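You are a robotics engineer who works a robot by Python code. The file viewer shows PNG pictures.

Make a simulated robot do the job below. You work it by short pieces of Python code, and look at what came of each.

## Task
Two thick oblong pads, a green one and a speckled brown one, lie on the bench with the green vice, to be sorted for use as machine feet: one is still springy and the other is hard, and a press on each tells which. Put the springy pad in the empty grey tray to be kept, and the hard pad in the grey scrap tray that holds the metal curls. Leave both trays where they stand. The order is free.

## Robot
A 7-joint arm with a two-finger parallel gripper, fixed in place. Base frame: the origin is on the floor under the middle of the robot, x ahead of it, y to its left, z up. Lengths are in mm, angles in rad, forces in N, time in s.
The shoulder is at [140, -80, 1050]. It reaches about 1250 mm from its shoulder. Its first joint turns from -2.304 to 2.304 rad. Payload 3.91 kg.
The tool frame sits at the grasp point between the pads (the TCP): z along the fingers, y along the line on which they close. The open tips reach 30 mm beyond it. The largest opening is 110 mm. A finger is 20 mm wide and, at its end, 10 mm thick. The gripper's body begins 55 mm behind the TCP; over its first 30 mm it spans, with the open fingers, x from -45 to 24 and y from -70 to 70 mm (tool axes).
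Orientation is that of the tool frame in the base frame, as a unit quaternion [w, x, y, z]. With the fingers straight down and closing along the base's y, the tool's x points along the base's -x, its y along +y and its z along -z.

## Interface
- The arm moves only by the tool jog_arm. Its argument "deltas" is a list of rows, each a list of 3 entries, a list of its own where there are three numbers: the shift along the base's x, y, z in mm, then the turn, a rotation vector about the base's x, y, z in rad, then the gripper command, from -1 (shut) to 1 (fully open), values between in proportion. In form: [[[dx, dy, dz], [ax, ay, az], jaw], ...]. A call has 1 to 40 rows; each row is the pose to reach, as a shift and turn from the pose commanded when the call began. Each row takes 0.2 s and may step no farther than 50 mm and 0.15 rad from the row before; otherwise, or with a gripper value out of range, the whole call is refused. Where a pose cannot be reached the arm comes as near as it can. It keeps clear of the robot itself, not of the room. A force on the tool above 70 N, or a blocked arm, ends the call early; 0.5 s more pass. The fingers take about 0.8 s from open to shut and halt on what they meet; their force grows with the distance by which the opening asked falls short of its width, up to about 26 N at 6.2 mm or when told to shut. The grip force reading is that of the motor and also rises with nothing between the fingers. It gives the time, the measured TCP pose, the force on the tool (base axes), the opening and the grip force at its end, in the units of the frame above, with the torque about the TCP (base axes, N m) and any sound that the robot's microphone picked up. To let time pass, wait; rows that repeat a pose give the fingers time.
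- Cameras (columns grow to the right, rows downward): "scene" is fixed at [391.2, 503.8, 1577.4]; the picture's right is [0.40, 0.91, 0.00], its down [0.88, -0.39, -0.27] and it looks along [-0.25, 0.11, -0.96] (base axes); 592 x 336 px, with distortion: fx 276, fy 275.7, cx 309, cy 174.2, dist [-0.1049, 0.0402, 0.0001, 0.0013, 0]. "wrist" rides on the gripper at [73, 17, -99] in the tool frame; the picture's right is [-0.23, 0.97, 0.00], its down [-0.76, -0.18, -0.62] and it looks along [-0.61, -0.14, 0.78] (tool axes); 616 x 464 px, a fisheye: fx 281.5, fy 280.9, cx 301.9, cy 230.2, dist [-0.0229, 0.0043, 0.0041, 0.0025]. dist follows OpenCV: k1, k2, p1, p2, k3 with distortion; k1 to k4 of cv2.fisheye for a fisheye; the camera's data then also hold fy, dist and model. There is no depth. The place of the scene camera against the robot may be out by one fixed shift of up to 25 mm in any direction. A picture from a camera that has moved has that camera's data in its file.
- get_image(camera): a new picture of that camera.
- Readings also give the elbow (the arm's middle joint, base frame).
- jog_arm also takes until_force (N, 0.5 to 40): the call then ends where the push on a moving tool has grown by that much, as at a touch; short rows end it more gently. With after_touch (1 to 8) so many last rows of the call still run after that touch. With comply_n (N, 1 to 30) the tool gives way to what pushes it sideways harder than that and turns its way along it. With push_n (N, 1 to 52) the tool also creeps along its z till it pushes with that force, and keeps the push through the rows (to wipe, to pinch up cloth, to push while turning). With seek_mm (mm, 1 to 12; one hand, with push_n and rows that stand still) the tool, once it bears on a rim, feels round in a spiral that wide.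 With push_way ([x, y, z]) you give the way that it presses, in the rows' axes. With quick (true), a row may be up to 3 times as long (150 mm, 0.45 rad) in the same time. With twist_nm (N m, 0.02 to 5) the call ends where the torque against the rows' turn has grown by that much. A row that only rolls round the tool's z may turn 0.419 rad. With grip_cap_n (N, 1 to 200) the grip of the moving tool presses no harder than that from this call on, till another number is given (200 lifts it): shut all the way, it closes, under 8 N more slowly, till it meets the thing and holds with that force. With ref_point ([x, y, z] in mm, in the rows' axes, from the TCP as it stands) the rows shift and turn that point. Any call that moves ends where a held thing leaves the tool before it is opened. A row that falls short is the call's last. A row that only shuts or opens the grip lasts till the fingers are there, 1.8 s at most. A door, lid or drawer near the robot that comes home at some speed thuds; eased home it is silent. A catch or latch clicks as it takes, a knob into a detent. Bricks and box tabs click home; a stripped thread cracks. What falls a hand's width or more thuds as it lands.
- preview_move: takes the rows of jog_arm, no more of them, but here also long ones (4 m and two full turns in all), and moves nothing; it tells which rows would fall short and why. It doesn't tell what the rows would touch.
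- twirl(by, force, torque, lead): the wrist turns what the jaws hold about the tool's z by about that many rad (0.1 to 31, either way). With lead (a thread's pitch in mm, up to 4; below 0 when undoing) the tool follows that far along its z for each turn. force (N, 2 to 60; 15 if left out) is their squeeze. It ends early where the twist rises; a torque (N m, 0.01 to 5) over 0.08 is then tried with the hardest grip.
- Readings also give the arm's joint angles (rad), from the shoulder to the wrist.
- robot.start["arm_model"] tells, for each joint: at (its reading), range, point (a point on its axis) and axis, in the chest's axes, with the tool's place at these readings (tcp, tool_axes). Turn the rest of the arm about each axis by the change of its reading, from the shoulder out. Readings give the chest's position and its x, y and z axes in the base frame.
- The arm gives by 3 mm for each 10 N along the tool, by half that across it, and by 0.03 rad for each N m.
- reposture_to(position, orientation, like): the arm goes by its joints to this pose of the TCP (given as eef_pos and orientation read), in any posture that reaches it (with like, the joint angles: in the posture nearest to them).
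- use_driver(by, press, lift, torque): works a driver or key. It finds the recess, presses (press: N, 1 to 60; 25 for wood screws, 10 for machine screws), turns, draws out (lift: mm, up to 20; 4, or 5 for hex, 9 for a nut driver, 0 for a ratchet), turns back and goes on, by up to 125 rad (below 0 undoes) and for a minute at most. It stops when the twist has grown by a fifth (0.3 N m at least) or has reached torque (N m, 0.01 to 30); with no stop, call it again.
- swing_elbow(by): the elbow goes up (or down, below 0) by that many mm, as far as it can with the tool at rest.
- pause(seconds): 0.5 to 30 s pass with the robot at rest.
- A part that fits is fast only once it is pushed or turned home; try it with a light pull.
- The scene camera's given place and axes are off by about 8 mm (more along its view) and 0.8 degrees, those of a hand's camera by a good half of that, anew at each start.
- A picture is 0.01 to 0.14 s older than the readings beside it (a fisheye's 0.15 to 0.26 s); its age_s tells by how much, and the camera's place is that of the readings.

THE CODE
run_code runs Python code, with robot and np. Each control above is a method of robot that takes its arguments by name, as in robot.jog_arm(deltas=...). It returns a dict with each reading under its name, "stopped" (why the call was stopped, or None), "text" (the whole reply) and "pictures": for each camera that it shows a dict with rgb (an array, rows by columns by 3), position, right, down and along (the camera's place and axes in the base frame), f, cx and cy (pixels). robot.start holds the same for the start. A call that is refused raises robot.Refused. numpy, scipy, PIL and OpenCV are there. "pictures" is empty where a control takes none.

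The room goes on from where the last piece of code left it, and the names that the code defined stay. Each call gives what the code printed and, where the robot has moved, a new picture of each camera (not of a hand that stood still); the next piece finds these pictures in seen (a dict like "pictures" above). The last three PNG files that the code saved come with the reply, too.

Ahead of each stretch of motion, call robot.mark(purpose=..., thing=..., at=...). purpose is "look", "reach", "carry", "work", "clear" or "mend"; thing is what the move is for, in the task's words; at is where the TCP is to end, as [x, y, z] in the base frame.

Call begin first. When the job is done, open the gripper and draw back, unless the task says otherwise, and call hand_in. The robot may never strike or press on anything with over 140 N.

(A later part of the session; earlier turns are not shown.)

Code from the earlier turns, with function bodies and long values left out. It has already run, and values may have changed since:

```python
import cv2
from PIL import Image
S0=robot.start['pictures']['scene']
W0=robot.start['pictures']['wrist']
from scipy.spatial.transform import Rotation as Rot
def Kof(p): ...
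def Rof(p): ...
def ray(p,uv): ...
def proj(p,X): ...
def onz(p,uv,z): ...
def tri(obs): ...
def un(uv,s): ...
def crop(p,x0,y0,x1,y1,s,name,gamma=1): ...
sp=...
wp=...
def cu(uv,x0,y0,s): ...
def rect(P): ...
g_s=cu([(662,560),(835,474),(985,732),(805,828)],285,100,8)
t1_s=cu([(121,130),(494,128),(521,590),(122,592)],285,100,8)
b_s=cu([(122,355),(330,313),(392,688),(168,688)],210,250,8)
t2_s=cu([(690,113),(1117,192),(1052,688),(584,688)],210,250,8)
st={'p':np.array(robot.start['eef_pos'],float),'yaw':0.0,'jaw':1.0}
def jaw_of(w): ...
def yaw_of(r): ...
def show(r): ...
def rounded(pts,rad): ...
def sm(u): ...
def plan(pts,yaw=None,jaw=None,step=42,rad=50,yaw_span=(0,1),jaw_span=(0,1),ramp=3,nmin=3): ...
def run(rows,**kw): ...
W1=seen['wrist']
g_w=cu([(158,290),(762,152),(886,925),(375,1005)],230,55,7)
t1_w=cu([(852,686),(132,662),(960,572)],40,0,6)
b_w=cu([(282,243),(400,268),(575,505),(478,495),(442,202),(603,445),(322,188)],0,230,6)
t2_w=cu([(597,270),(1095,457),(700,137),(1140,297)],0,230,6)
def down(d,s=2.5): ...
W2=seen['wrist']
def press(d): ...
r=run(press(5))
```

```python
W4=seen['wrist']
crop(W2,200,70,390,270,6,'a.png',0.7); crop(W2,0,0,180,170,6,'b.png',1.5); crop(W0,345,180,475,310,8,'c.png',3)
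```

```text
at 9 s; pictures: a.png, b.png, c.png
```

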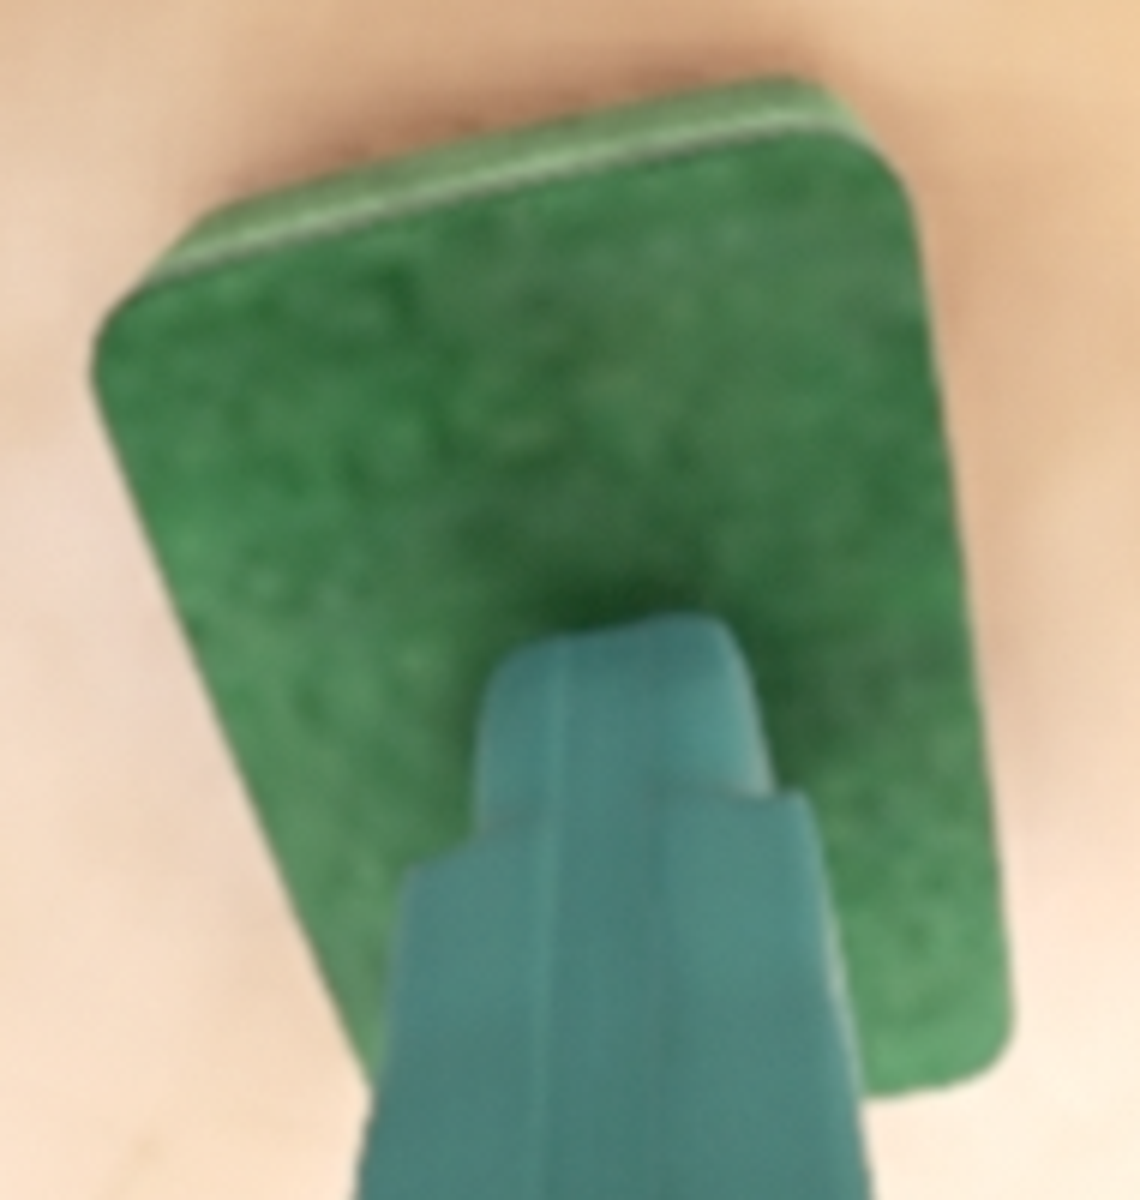

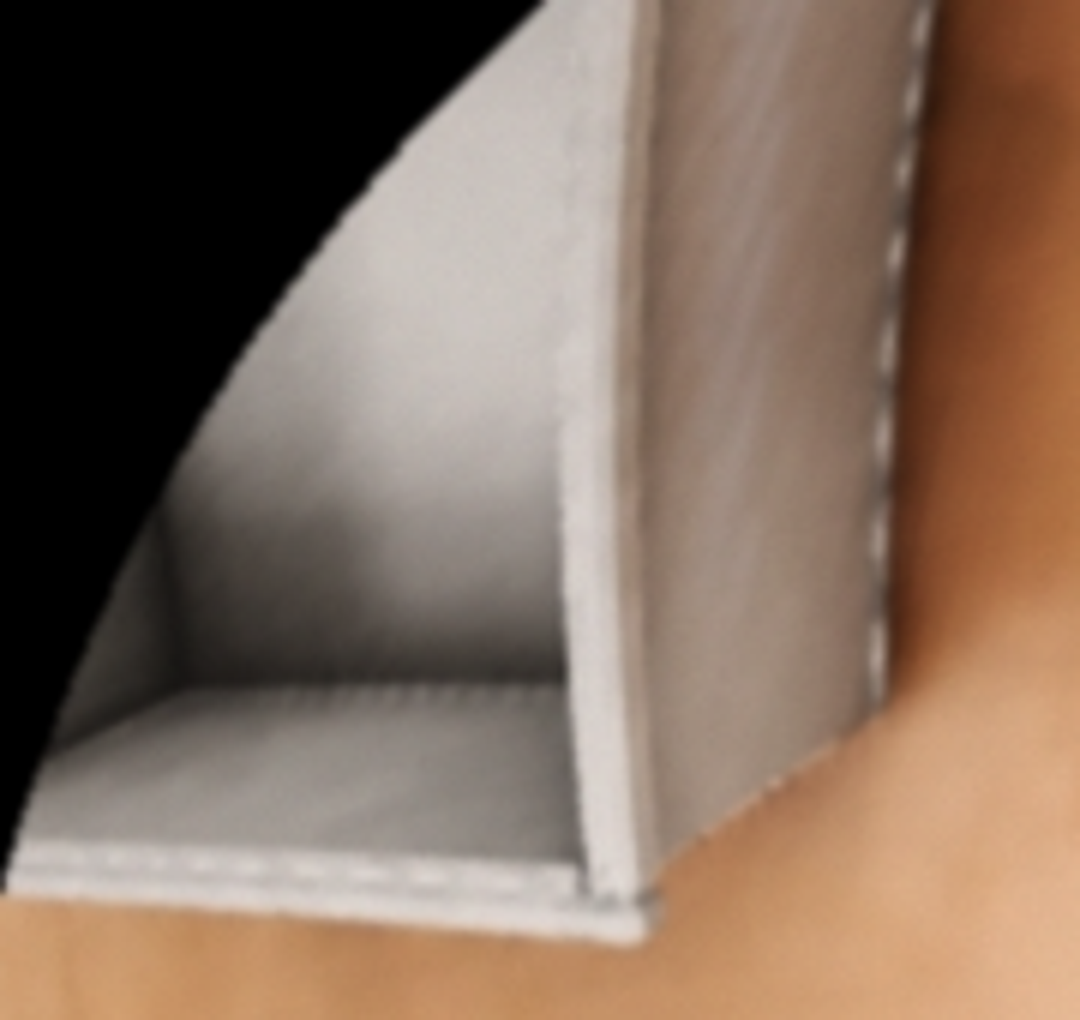

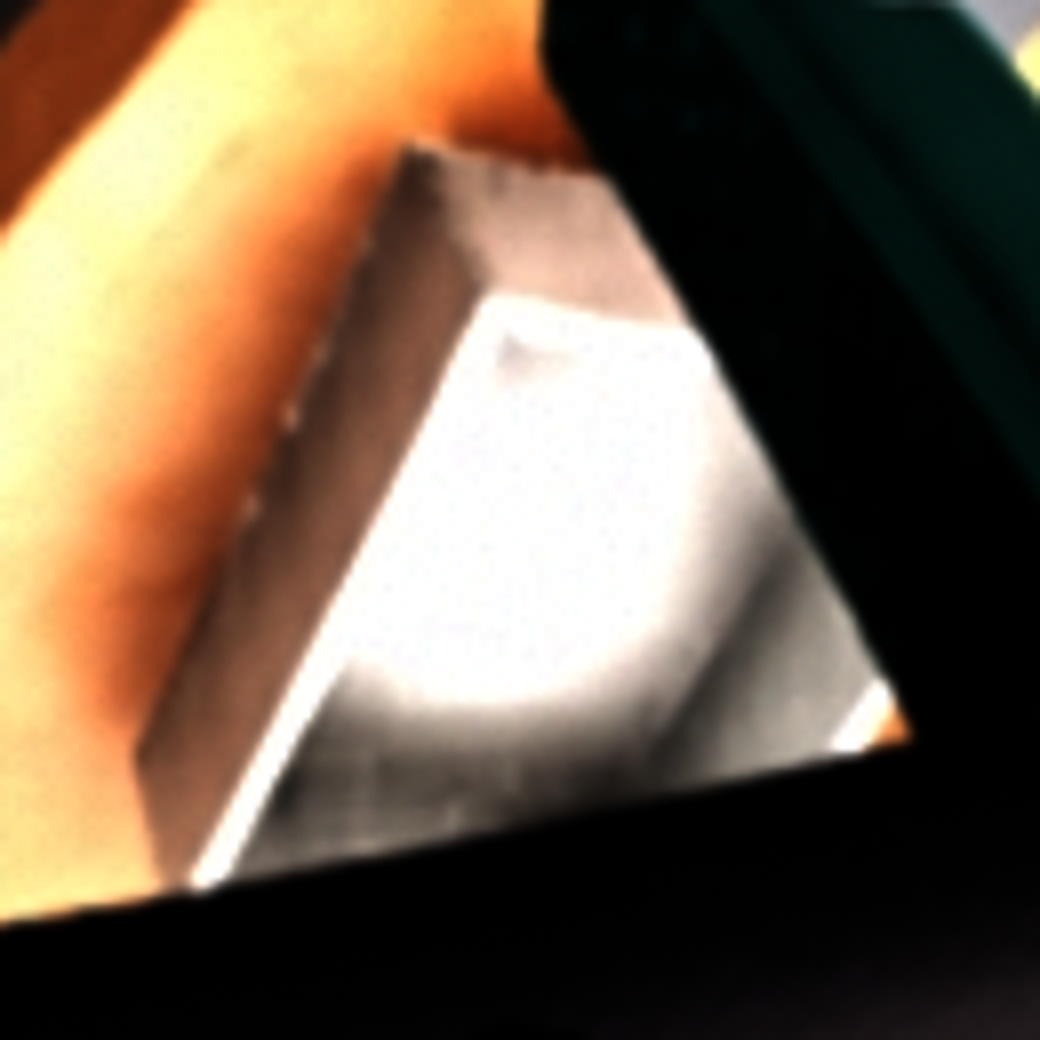

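```python
from scipy.optimize import least_squares
g_w2=cu([(68,318),(900,108),(1022,1070),(405,1160)],200,70,6)
t1_w2=cu([(645,945),(885,712)],0,0,6)
t1_w0=cu([(485,296),(410,145),(135,750)],345,180,8)
cams={'S':S0,'W0':W0,'W1':W1,'W2':W2}
pts={}
for i,(a,b) in enumerate(zip(sp,wp)): pts['pl%d'%i]=([('S',un(a,3)),('W0',un(b,2))],'bench')
for i in range(3): pts['g%d'%i]=([('S',g_s[i]),('W1',g_w[i]),('W2',g_w2[i])],'gtop')
pts['t1_2']=([('S',t1_s[2]),('W1',t1_w[0]),('W2',t1_w2[0])],'rim')
pts['t1_3']=([('S',t1_s[3]),('W1',t1_w[1])],'rim')
pts['t1_0']=([('S',t1_s[0]),('W0',t1_w0[0])],'rim')
pts['t1_2b']=([('S',cu((482,622),285,100,8)),('W1',t1_w[2]),('W2',t1_w2[1])],'bench')
pts['t1_3b']=([('S',cu((140,625),285,100,8)),('W0',t1_w0[2])],'bench')
pts['t2_0']=([('S',t2_s[0]),('W1',t2_w[0])],'rim'); pts['t2_1']=([('S',t2_s[1]),('W1',t2_w[1])],'rim')
pts['b0']=([('S',b_s[0]),('W1',b_w[0])],'btop'); pts['b1']=([('S',b_s[1]),('W1',b_w[1])],'btop')
lv=['bench','gtop','rim','btop']
def adj(p,x):
    q=dict(p);R=Rof(p);q['position']=p['position']+R@x[:3];R2=R@Rot.from_rotvec(x[3:6]).as_matrix()
    q['right'],q['down'],q['along']=R2.T;return q
tipW=cu((612,622),200,70,6)
def ba():
    names=list(pts)
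    X0=np.array([tri([(cams[c],uv) for c,uv in pts[n][0]])[0] for n in names])
    def res(x):
        C={k:adj(v,x[:6] if k=='S' else x[6:12]) for k,v in cams.items()};L=dict(zip(lv,x[12:16]));X=x[16:].reshape(-1,3)
        o=[x[:3]/10,x[3:6]/0.012,x[6:9]/3.5,x[9:12]/0.007,[(L['gtop']-913.5)/1.0]]
        for n,P in zip(names,X):
            for c,uv in pts[n][0]: o.append((proj(C[c],P)[0]-uv)/(0.6 if c=='S' else 1.0))
            if pts[n][1]: o.append([(P[2]-L[pts[n][1]])/0.7])
        o.append((proj(C['W2'],[314.8-8,755.8-0.3,912.1])[0]-tipW)/np.array([1.5,3]))
        o.append(((proj(C['S'],[[-60.1,530.8-60,1060.4],[-60.1,530.8+60,1060.4]])-un([(641,203),(792,147)],3))/1.2).ravel())
        return np.concatenate(o)
    s=least_squares(res,np.r_[np.zeros(12),883,913,935,912,X0.ravel()],loss='soft_l1',x_scale='jac')
    sd=np.sqrt(np.diag(np.linalg.inv(s.jac.T@s.jac)))
    print('cost',s.cost,s.x[:3],np.degrees(s.x[3:6]),s.x[6:9],np.degrees(s.x[9:12]),dict(zip(lv,s.x[12:16].round(1))),sd[12:16])
    for n,P in zip(names,s.x[16:].reshape(-1,3)):
        if not n.startswith('pl'): print(n,P)
    return s.x
x=ba(); L=dict(zip(lv,x[12:16]))
AS=lambda p:adj(p,x[:6]); AW=lambda p:adj(p,x[6:12])
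rect(onz(AW(W2),g_w2,L['gtop'])); rect(onz(AS(S0),t1_s,L['rim'])); rect(onz(AS(S0),t2_s,L['rim'])); rect(onz(AS(S0),b_s,L['btop'])); rect(onz(AW(W1),b_w[:4],L['btop']))
```

```text
cost 13.136874423020107 [ 3.99 -5.18 -2.03] [-0.4  -0.19  0.14] [-1.53  1.62  2.77] [ 0.14 -0.36 -0.17] {'bench': np.float64(882.7), 'gtop': np.float64(913.8), 'rim': np.float64(934.5), 'btop': np.float64(912.7)} [2.01 1.03 1.87 3.2 ]
g0 [268.72 720.17 913.9 ]
g1 [266.19 785.3  913.77]
g2 [361.51 787.18 913.96]
t1_2 [263.13 670.69 934.5 ]
t1_3 [214.89 558.49 934.63]
t1_0 [ 71.21 620.73 934.3 ]
t1_2b [258.64 667.42 882.66]
t1_3b [213.2  563.9  882.49]
t2_0 [405.29 466.87 934.53]
t2_1 [473.05 567.07 934.48]
b0 [403.39 287.99 912.56]
b1 [416.09 347.82 912.77]
[[268.6  719.83 913.82]
 [266.   785.25 913.82]
 [361.57 787.13 913.82]
 [361.76 722.25 913.82]] centre [314.48 753.61 913.82] len [np.float64(65.5), np.float64(95.6), np.float64(64.9), np.float64(93.2)] ang [np.float64(92.3), np.float64(1.1), np.float64(-89.8), np.float64(-178.5)]
[[ 72.28 620.48 934.49]
 [120.67 731.3  934.49]
 [263.89 670.24 934.49]
 [215.16 559.13 934.49]] centre [168.   645.29 934.49] len [np.float64(120.9), np.float64(155.7), np.float64(121.3), np.float64(155.5)] ang [np.float64(66.4), np.float64(-23.1), np.float64(-113.7), np.float64(156.8)]
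[[404.9  466.8  934.49]
 [473.3  567.35 934.49]
 [583.44 495.43 934.49]
 [532.53 380.11 934.49]] centre [498.54 477.42 934.49] len [np.float64(121.6), np.float64(131.5), np.float64(126.1), np.float64(154.3)] ang [np.float64(55.8), np.float64(-33.1), np.float64(-113.8), np.float64(145.8)]
[[403.02 287.67 912.67]
 [415.67 347.85 912.67]
 [516.32 326.26 912.67]
 [491.98 267.8  912.67]] centre [456.75 307.39 912.67] len [np.float64(61.5), np.float64(102.9), np.float64(63.3), np.float64(91.1)] ang [np.float64(78.1), np.float64(-12.1), np.float64(-112.6), np.float64(167.4)]
[[403.2  292.18 912.67]
 [417.34 346.11 912.67]
 [519.17 327.05 912.67]
 [515.93 274.76 912.67]] centre [463.91 310.03 912.67] len [np.float64(55.8), np.float64(103.6), np.float64(52.4), np.float64(114.1)] ang [np.float64(75.3), np.float64(-10.6), np.float64(-93.5), np.float64(171.2)]
at 9 s; pictures: none, as the robot has not moved
```

```python
c=AW(W2); T=np.array([314.8,755.8,942.1]); Rz=Rot.from_rotvec([0,0,np.radians(1.9)]).as_matrix()
uv=list(cu([(490,680),(735,640),(472,840),(772,785),(410,872),(805,795),(358,1190),(872,1190)],200,70,6))+[(256,292),(348,286),(247,297),(352,289)]
o=(c['position']-T)@Rz
for d in ray(c,uv)@Rz: print(o+d*(-10-o[0])/d[0], o+d*(-6-o[0])/d[0])
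rect(onz(AS(S0),cu([(140,148),(478,145),(498,568),(143,570)],285,100,8),L['rim']))
print(onz(AW(W1),cu([(160,620),(806,632),(148,400),(820,400)],40,0,6),L['rim']))
print(tri([(AW(W1),cu((340,542),40,0,6)),(AW(W2),cu((182,688),0,0,6))]))
```

```text
[-10.    -9.51 -22.55] [ -6.   -11.18 -30.4 ]
[-10.    10.5  -20.86] [ -6.    10.15 -28.6 ]
[-10.    -9.16   0.74] [ -6.   -10.81  -5.58]
[-10.    11.85   1.09] [-6.   11.58 -5.21]
[-10.   -13.41   3.21] [ -6.   -15.33  -2.95]
[-10.    13.94   3.05] [-6.   13.8  -3.11]
[-10.   -13.25  33.47] [ -6.   -15.16  29.29]
[-10.    14.31  39.39] [-6.   14.21 35.6 ]
[-10.   -13.07  43.77] [ -6.   -14.97  40.27]
[-10.    14.46  46.53] [-6.   14.37 43.21]
[-10.   -15.81  45.35] [ -6.   -17.89  41.95]
[-10.    15.45  47.84] [-6.   15.41 44.61]
[[ 80.74 623.53 934.49]
 [124.07 723.84 934.49]
 [254.77 666.89 934.49]
 [211.37 567.74 934.49]] centre [167.74 645.5  934.49] len [np.float64(109.3), np.float64(142.6), np.float64(108.2), np.float64(142.0)] ang [np.float64(66.6), np.float64(-23.5), np.float64(-113.6), np.float64(156.9)]
[[211.69 567.01 934.49]
 [255.15 668.35 934.49]
 [182.06 580.36 934.49]
 [228.55 679.57 934.49]]
(array([211.43, 568.27, 890.69]), [0.3, 0.3])
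at 9 s; pictures: none, as the robot has not moved
```

```python
robot.mark(purpose='reach',thing='green pad (springy)',at=[314.5,754,923])
r=run(plan([[314.5,754,962]],yaw=np.radians(1.5),jaw=jaw_of(90),jaw_span=(0.35,0.7),nmin=5,ramp=1))
W5=robot.get_image(camera='wrist')['pictures']['wrist']
if r['opening']>84:
    r=run(plan([[314.5,754,923]],step=14,ramp=2))
```

```text
{'stopped': None, 'clock': 10.8, 'eef_pos': [314.9, 754.6, 960.5], 'wrist_force': [-0.3, -0.1, -0.3], 'ft_torque': [-0.01, -0.05, -0.03], 'opening': 90.2, 'grip_force': 0.1} yaw 1.4
{'stopped': None, 'clock': 12.0, 'eef_pos': [315.5, 754.2, 922.1], 'wrist_force': [-0.4, 0.5, 0.4], 'ft_torque': [-0.02, -0.01, 0.02], 'opening': 90.2, 'grip_force': 0.1} yaw 1.4
at 12 s; pictures: scene, wrist
```

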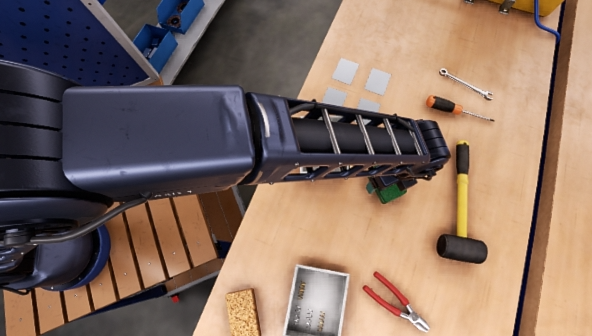

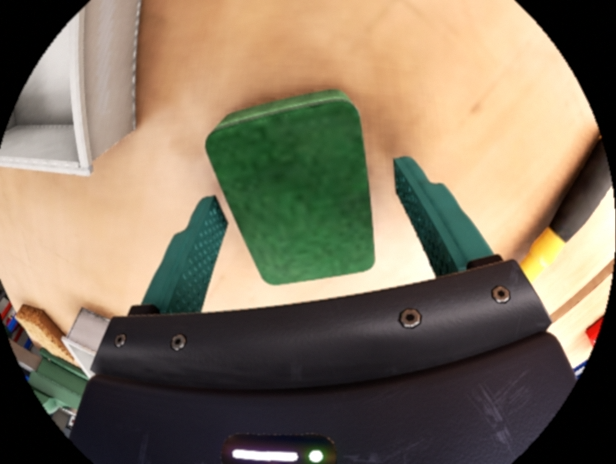

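```python
W6=seen['wrist']
r=run([[[0,0,0],[0,0,0],-1]],grip_cap_n=12)
gw=r['opening']
if 45<gw<72:
    robot.mark(purpose='carry',thing='green pad (springy)',at=[168,645.4,927])
    r=run(plan([[314.5,754,1010],[168,645.4,1005]],yaw=np.radians(-23.2),step=35,rad=55,yaw_span=(0.2,1)))
```

```text
{'stopped': None, 'clock': 15.9, 'eef_pos': [315.5, 754.1, 922.5], 'wrist_force': [-0.3, -0.3, 2.6], 'ft_torque': [0.02, -0.03, 0.0], 'opening': 42.3, 'grip_force': 7.2} yaw 1.4
at 16 s; pictures: scene, wrist
```

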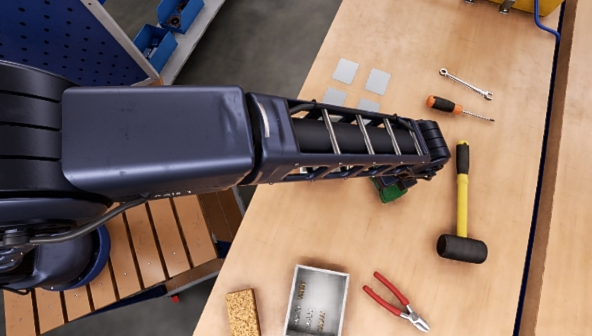

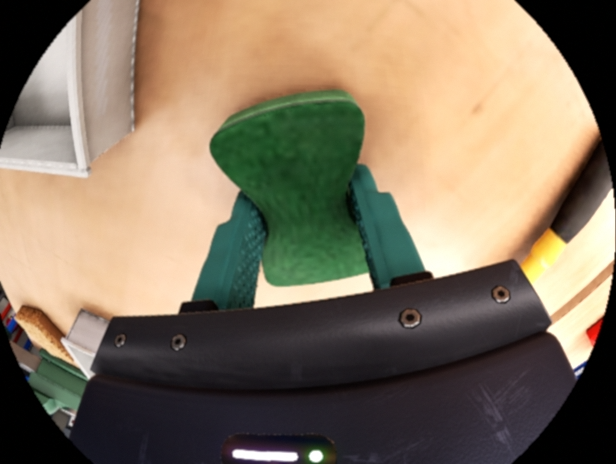

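```python
st['jaw']=jaw_of(41)
robot.mark(purpose='carry',thing='green pad (springy)',at=[168,645.4,927])
r=run(plan([[314.5,754,1010],[168,645.4,1000]],yaw=np.radians(-23.2),step=35,rad=50,yaw_span=(0.2,1)))
```

```text
{'stopped': 'stopped in row 4: the held thing left the tool; the commanded pose is now the measured one', 'clock': 17.0, 'eef_pos': [310.5, 751.3, 975.5], 'wrist_force': [-0.6, -0.4, 0.3], 'ft_torque': [-0.01, -0.03, 0.02], 'opening': 56.1, 'grip_force': 3.1} yaw 1.4
at 17 s; pictures: scene, wrist
```

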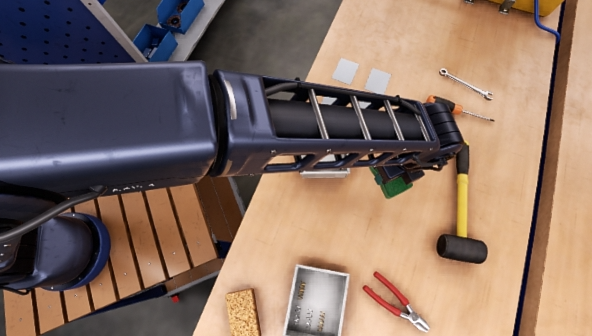

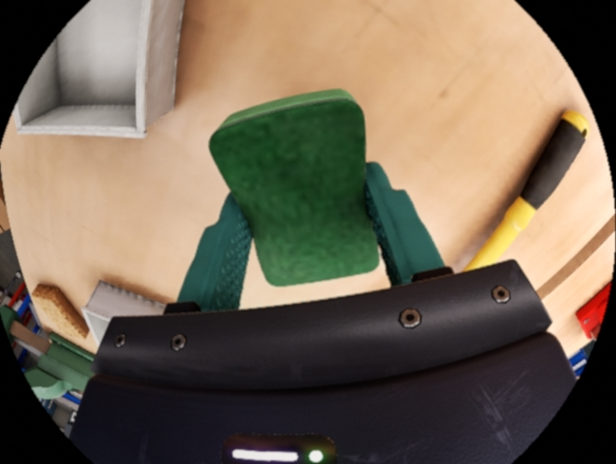

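```python
q=robot.get_image(camera='wrist'); print(q['text'])
W7=q['pictures']['wrist']
Image.fromarray(np.hstack([W6['rgb'][60:320,150:470],W7['rgb'][60:320,150:470]])).resize((1280,520),Image.BICUBIC).save('a.png')
```

```text
taken
at 17 s; pictures: a.png
```

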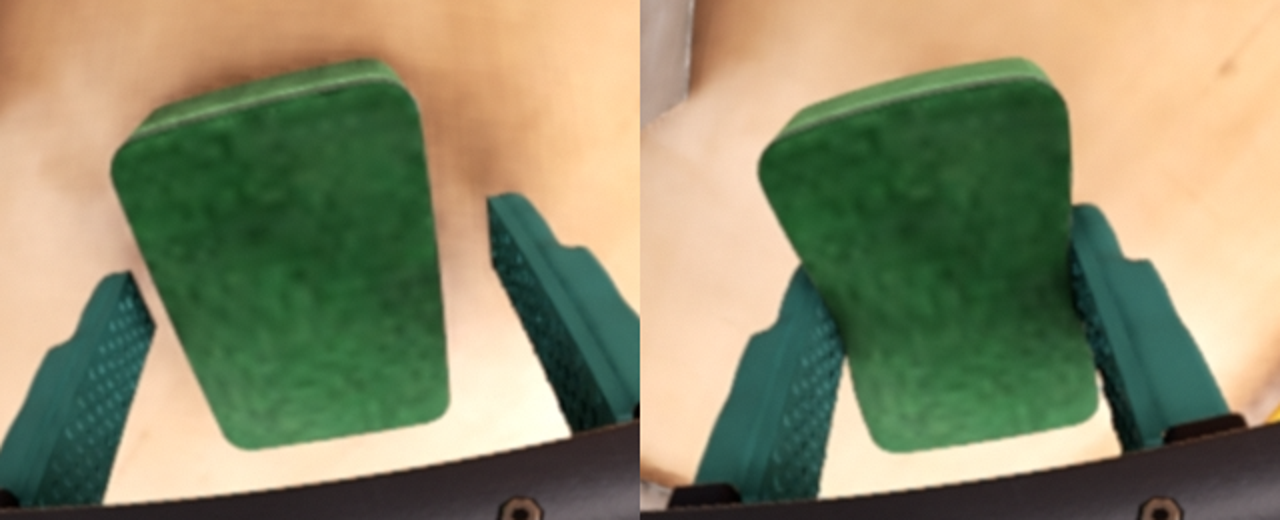

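```python
robot.mark(purpose='carry',thing='green pad (springy)',at=[168,645.4,927])
r=run(plan([[295,740,1005],[168,645.4,998]],yaw=np.radians(-23.2),step=30,rad=30,yaw_span=(0.1,1)))
```

```text
{'stopped': None, 'clock': 19.7, 'eef_pos': [167.8, 645.0, 998.0], 'wrist_force': [-0.1, -0.9, 0.8], 'ft_torque': [-0.01, 0.01, 0.02], 'opening': 42.3, 'grip_force': 6.1} yaw -23.1
at 20 s; pictures: scene, wrist
```

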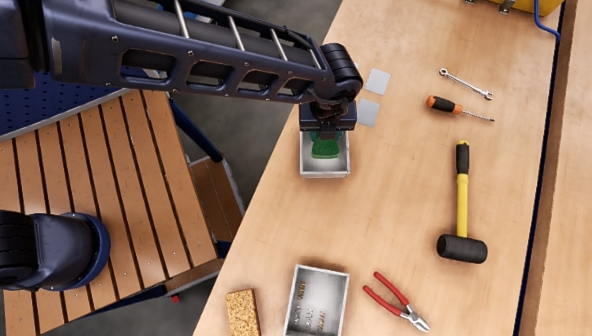

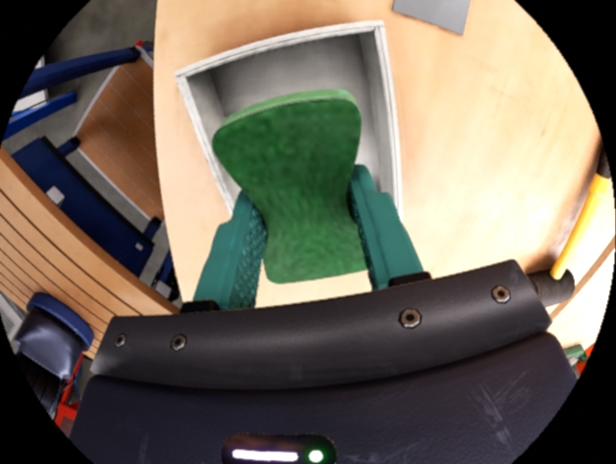

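```python
W8=seen['wrist']
def overlay(p,polys,name,s=2):
    im=cv2.resize(p['rgb'],None,fx=s,fy=s,interpolation=cv2.INTER_CUBIC).copy()
    for P in polys:
        Q=np.concatenate([np.linspace(P[i],P[(i+1)%len(P)],15) for i in range(len(P))])
        cv2.polylines(im,[np.round((proj(p,Q)+.5)*s-.5).astype(np.int32)],True,(255,0,0),1)
    Image.fromarray(im).save(name)
T1=onz(AS(S0),t1_s,L['rim'])
overlay(AW(W8),[T1],'a.png')
print(onz(AW(W8),[(175,72),(384,21)],L['rim']),T1[:2])
```

```text
[[ 72.   622.66 934.49]
 [120.43 734.25 934.49]] [[ 72.28 620.48 934.49]
 [120.67 731.3  934.49]]
at 20 s; pictures: a.png
```

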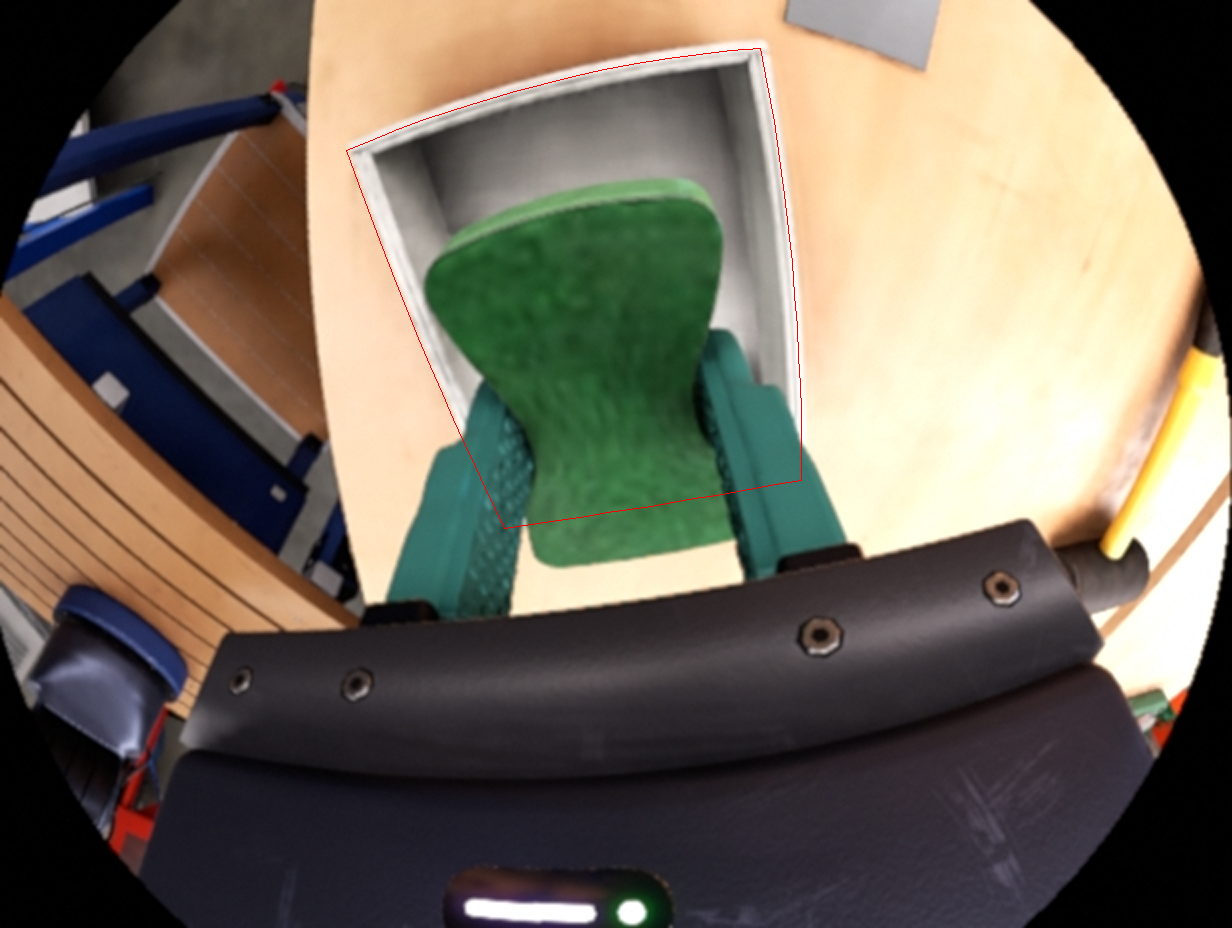

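```python
robot.mark(purpose='carry',thing='green pad (springy)',at=[168.3,646.8,926])
r=run(plan([[168.3,646.8,926]],step=18,ramp=3))
```

```text
{'stopped': None, 'clock': 21.7, 'eef_pos': [168.3, 647.0, 926.6], 'wrist_force': [0.3, -0.1, 0.7], 'ft_torque': [-0.01, 0.02, -0.03], 'opening': 42.4, 'grip_force': 6.9} yaw -23.1
at 22 s; pictures: scene, wrist
```

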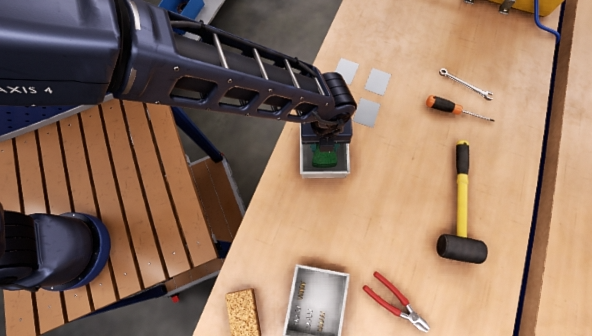

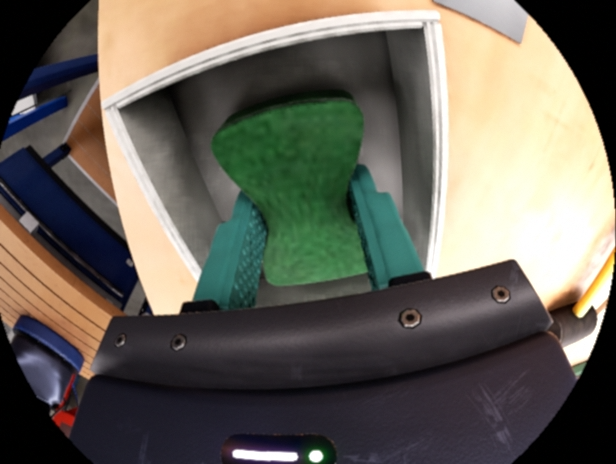

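```python
robot.mark(purpose='clear',thing='green pad (springy)',at=[168.3,646.8,1000])
r=run([[[0,0,0],[0,0,0],jaw_of(72)]],grip_cap_n=200)
rows=plan([[168.3,646.8,1050],[455,311,1030]],yaw=np.radians(-12),jaw=-1,step=44,rad=50,yaw_span=(0.25,1),jaw_span=(0.25,0.7))
print(len(rows),robot.preview_move(deltas=rows)['text']); print(np.array([w[0]+[w[2]] for w in rows])+np.r_[st['p'],0])
```

```text
{'stopped': None, 'clock': 22.5, 'eef_pos': [168.2, 647.0, 927.3], 'wrist_force': [0.6, 0.2, -0.4], 'ft_torque': [-0.02, 0.01, 0.0], 'opening': 72.6, 'grip_force': 0.0} yaw -23.1
16 every row is in reach
[[ 168.3   646.8   936.5     0.31]
 [ 168.3   646.8   957.51    0.31]
 [ 168.3   646.8   989.02    0.31]
 [ 172.76  641.58 1029.88    0.31]
 [ 196.12  614.22 1047.75    0.25]
 [ 223.37  582.3  1046.16    0.03]
 [ 250.62  550.38 1044.26   -0.19]
 [ 277.87  518.46 1042.36   -0.42]
 [ 305.12  486.54 1040.46   -0.64]
 [ 332.37  454.63 1038.55   -0.87]
 [ 359.62  422.71 1036.65   -1.  ]
 [ 386.87  390.79 1034.75   -1.  ]
 [ 414.12  358.88 1032.85   -1.  ]
 [ 434.56  334.94 1031.43   -1.  ]
 [ 448.19  318.98 1030.48   -1.  ]
 [ 455.    311.   1030.     -1.  ]]
at 23 s; pictures: scene, wrist
```

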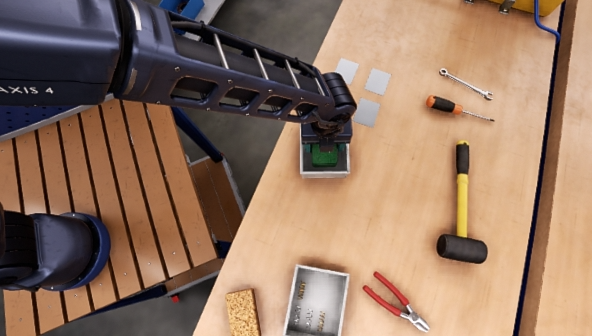

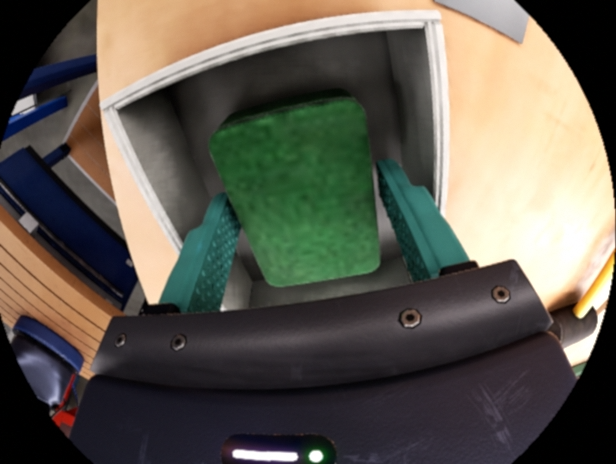

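```python
r=run(plan([[168.3,646.8,1000]],step=30,ramp=1))
W9=robot.get_image(camera='wrist')['pictures']['wrist']; Image.fromarray(W9['rgb']).save('a.png')
if not r['stopped']:
    robot.mark(purpose='reach',thing='speckled brown pad',at=[462,308,1000])
    r=run(plan([[225,582,1020],[462,308,1000]],yaw=np.radians(-12),jaw=-1,step=44,rad=50,jaw_span=(0.08,0.6)))
```

```text
{'stopped': None, 'clock': 23.9, 'eef_pos': [167.9, 648.3, 1001.1], 'wrist_force': [-0.2, 0.4, -1.4], 'ft_torque': [-0.01, 0.0, -0.03], 'opening': 72.6, 'grip_force': 0.0} yaw -23.1
{'stopped': None, 'clock': 27.2, 'eef_pos': [460.9, 308.9, 1000.9], 'wrist_force': [0.3, 0.0, -0.4], 'ft_torque': [0.03, 0.0, -0.04], 'opening': 0.0, 'grip_force': 18.1} yaw -11.9
at 27 s; pictures: scene, wrist, a.png
```

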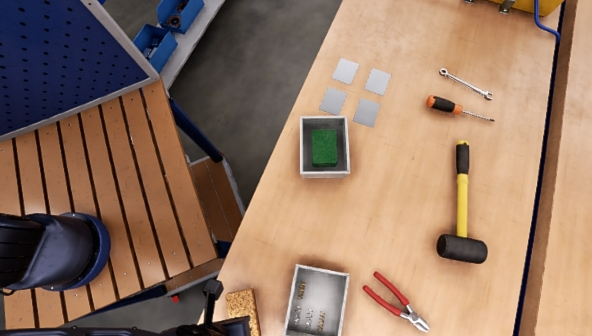

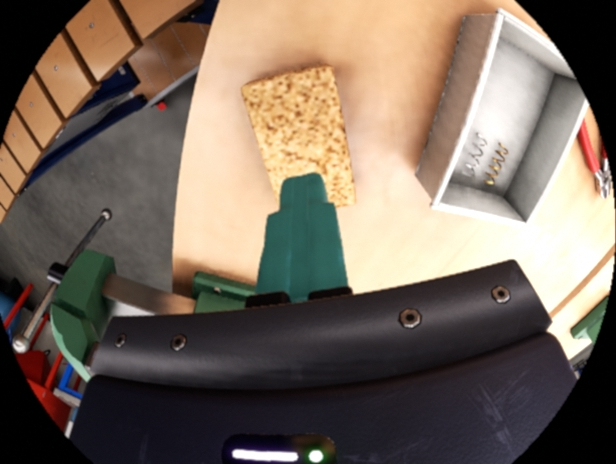

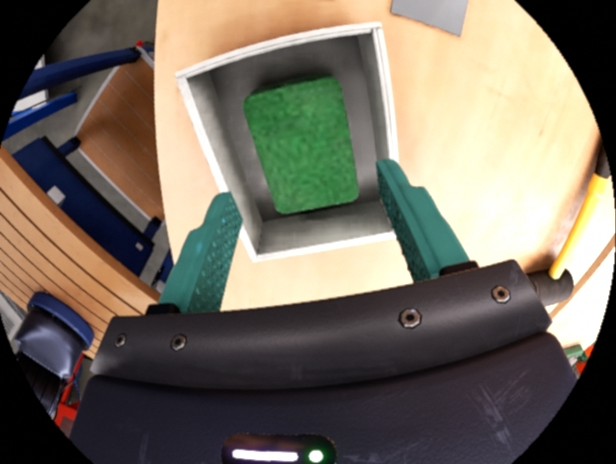

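```python
W10=seen['wrist']
crop(W10,225,50,375,220,6,'a.png',1.6); crop(W10,405,0,605,235,5,'b.png',1.6)
```

```text
at 27 s; pictures: a.png, b.png
```

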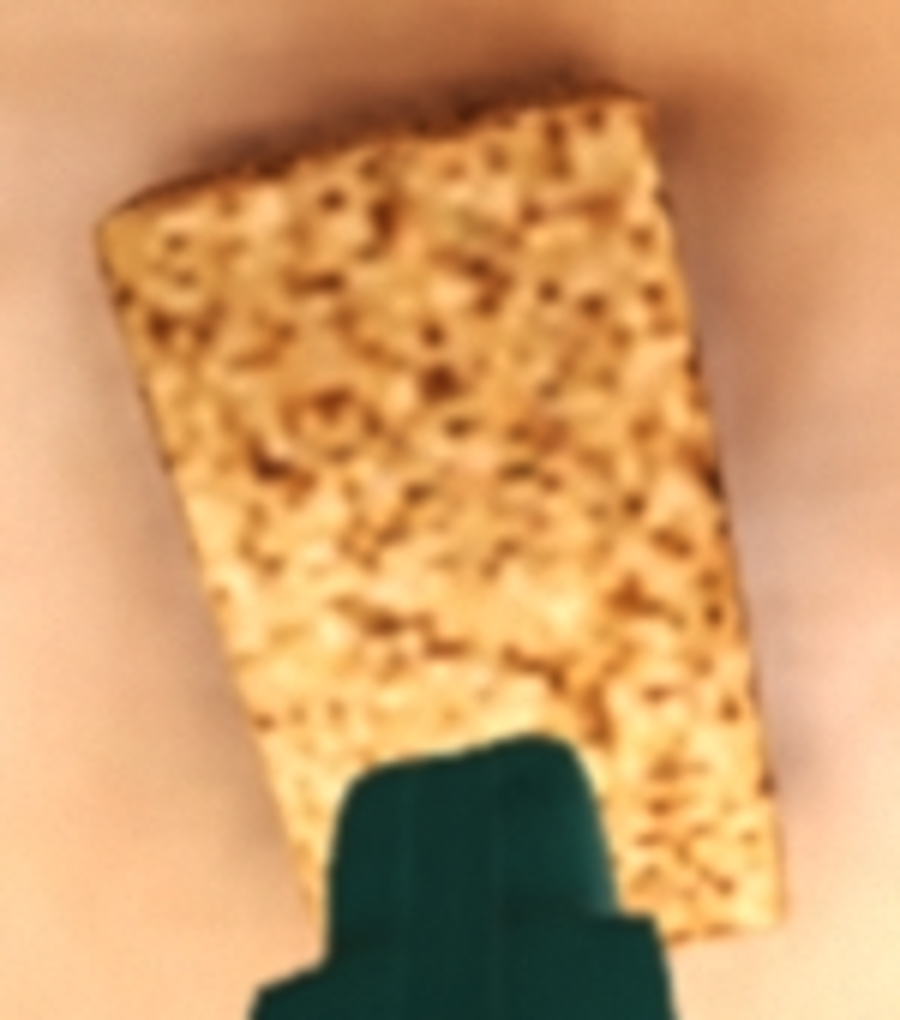

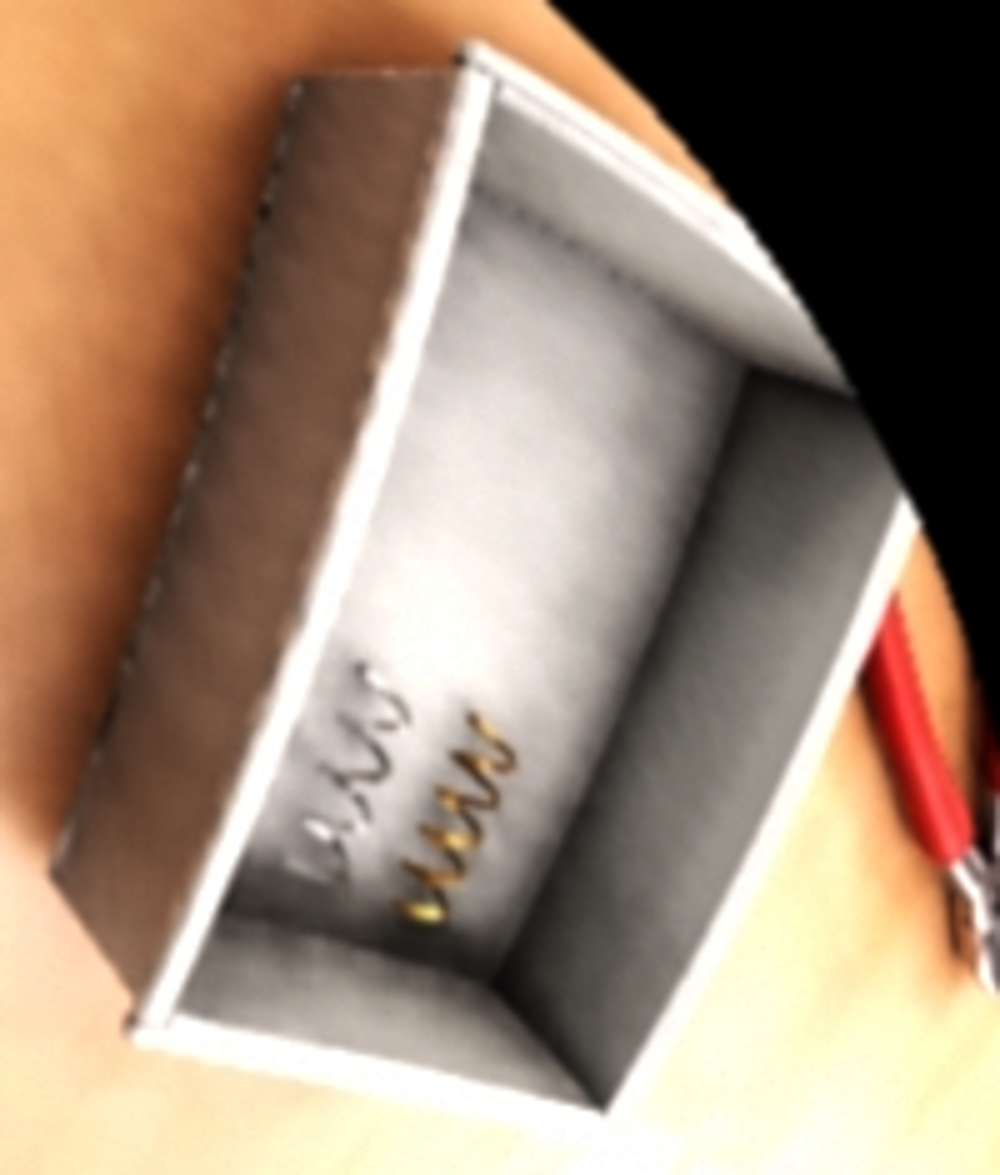

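```python
b_w10=cu([(92,228),(645,100),(788,928),(345,995)],225,50,6)
t2_w10=cu([(475,36),(135,1042),(503,97),(178,1013),(606,1112),(900,492)],405,0,5)
cams['W10']=W10; cams['W8']=W8
pts['b0'][0].append(('W10',b_w10[0])); pts['b1'][0].append(('W10',b_w10[1]))
pts['b2']=([('W1',b_w[2]),('W10',b_w10[2])],'btop')
pts['t2_0'][0].append(('W10',t2_w10[0]))
pts['t2_0b']=([('W1',t2_w[2]),('W10',cu((292,80),405,0,5))],'bench')
pts['t1_0'][0].append(('W8',np.array([175,72.]))); pts['t1_1']=([('S',t1_s[1]),('W8',np.array([384,21.]))],'rim')
x=ba(); L=dict(zip(lv,x[12:16]))
rect(onz(AW(W10),b_w10,L['btop']))
P=onz(AW(W10),t2_w10,L['rim']);print(P); rect(P[2:]); print('centre',(P[2]+P[4])/2)
rect(onz(AS(S0),t2_s,L['rim']))
```

```text
cost 15.954831671807744 [ 5.18 -2.28 -1.57] [-0.22 -0.22  0.16] [-1.98  2.23  3.83] [ 0.14 -0.19 -0.04] {'bench': np.float64(883.6), 'gtop': np.float64(913.9), 'rim': np.float64(933.7), 'btop': np.float64(911.0)} [1.84 1.03 1.71 2.49]
g0 [269.74 720.27 913.96]
g1 [267.25 785.13 913.82]
g2 [362.43 787.05 913.98]
t1_2 [264.26 670.72 933.84]
t1_3 [216.03 558.98 933.88]
t1_0 [ 72.84 621.75 933.45]
t1_2b [259.67 668.28 883.53]
t1_3b [214.15 564.29 883.4 ]
t2_0 [406.   467.29 933.67]
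t2_1 [473.88 567.41 933.72]
b0 [403.97 288.47 910.93]
b1 [417.1  348.34 911.15]
b2 [523.21 324.87 910.99]
t2_0b [411.16 466.63 883.85]
t1_1 [121.49 733.65 933.7 ]
[[403.89 288.51 911.02]
 [417.18 348.39 911.02]
 [523.5  324.92 911.02]
 [508.35 266.53 911.02]] centre [463.23 307.09 911.02] len [np.float64(61.3), np.float64(108.9), np.float64(60.3), np.float64(106.8)] ang [np.float64(77.5), np.float64(-12.4), np.float64(-104.5), np.float64(168.1)]
[[405.95 467.2  933.71]
 [535.22 379.83 933.71]
 [414.49 469.29 933.71]
 [532.85 387.63 933.71]
 [593.55 476.99 933.71]
 [486.65 549.15 933.71]]
[[414.49 469.29 933.71]
 [532.85 387.63 933.71]
 [593.55 476.99 933.71]
 [486.65 549.15 933.71]] centre [506.89 470.77 933.71] len [np.float64(143.8), np.float64(108.0), np.float64(129.0), np.float64(107.6)] ang [np.float64(-34.6), np.float64(55.8), np.float64(146.0), np.float64(-132.1)]
centre [504.02 473.14 933.71]
[[405.76 467.29 933.71]
 [474.12 567.73 933.71]
 [584.   495.86 933.71]
 [533.15 380.73 933.71]] centre [499.26 477.9  933.71] len [np.float64(121.5), np.float64(131.3), np.float64(125.9), np.float64(154.0)] ang [np.float64(55.8), np.float64(-33.2), np.float64(-113.8), np.float64(145.8)]
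at 27 s; pictures: none, as the robot has not moved
```

```python
robot.mark(purpose='reach',thing='speckled brown pad',at=[463.5,307,941])
r=run(plan([[463.5,307,953]],yaw=np.radians(-12.3),step=22,ramp=2))
r=run(down(25,2.0),until_force=3)
if r['stopped']:
    robot.mark(purpose='work',thing='speckled brown pad',at=[463.5,307,float(st['p'][2]-5)])
    r=run(press(5)); print(r['text'])
```

```text
{'stopped': None, 'clock': 28.5, 'eef_pos': [463.1, 305.6, 953.4], 'wrist_force': [0.5, 0.0, 0.0], 'ft_torque': [-0.02, -0.01, 0.0], 'opening': 0.0, 'grip_force': 17.5} yaw -11.9
{'stopped': None, 'clock': 31.2, 'eef_pos': [463.3, 307.2, 929.3], 'wrist_force': [0.5, -0.4, -0.9], 'ft_torque': [0.01, 0.01, 0.0], 'opening': 0.0, 'grip_force': 17.6} yaw -11.9
at 31 s; pictures: scene, wrist
```

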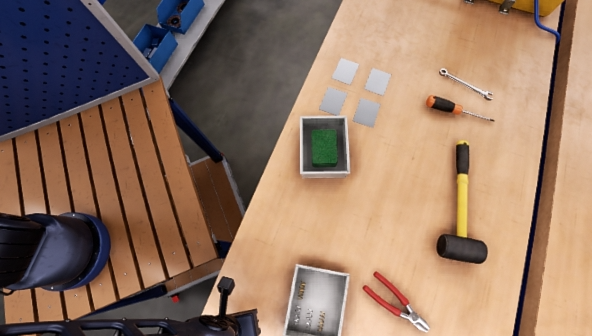

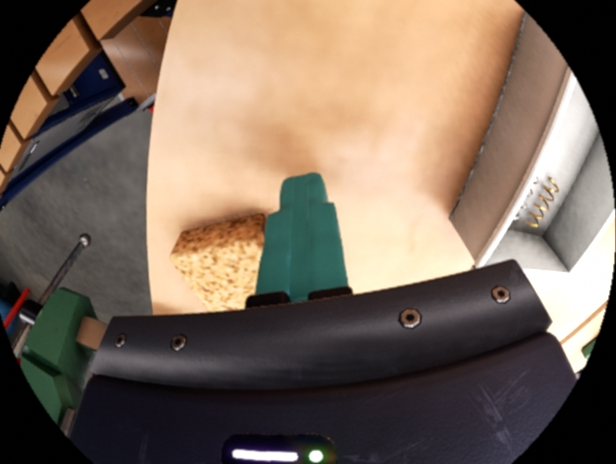

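```python
print(r['text'])
W11=robot.get_image(camera='wrist')['pictures']['wrist']; S11=robot.get_image(camera='scene')['pictures']['scene']
Image.fromarray(W11['rgb']).resize((616*2,464*2),Image.LANCZOS).save('w.png')
crop(W11,150,190,300,330,7,'a.png',1.4)
Image.fromarray(S11['rgb']).resize((592*2,336*2),Image.LANCZOS).save('s.png')
```

```text
clock: 31.2
eef_pos: [463.3, 307.2, 929.3]
orientation: [-0.001, 0.104, 0.995, 0.002]
wrist_force: [0.5, -0.4, -0.9]
ft_torque: [0.01, 0.01, 0.0]
opening: 0.0
grip_force: 17.6
joint angles: [-0.934, 0.332, -0.066, 2.292, 0.052, 0.517, 1.035]
elbow: [272.3, 94.1, 1547.2]
joints allow a turn about the tool's z of: [2.967, -5.236]
chest position: [140.3, -0.6, 1049.5]
chest axes: [[1.0, 0.0, -0.0001], [0.0, 1.0, 0.0], [0.0001, 0.0, 1.0]]
at 31 s; pictures: w.png, a.png, s.png
```

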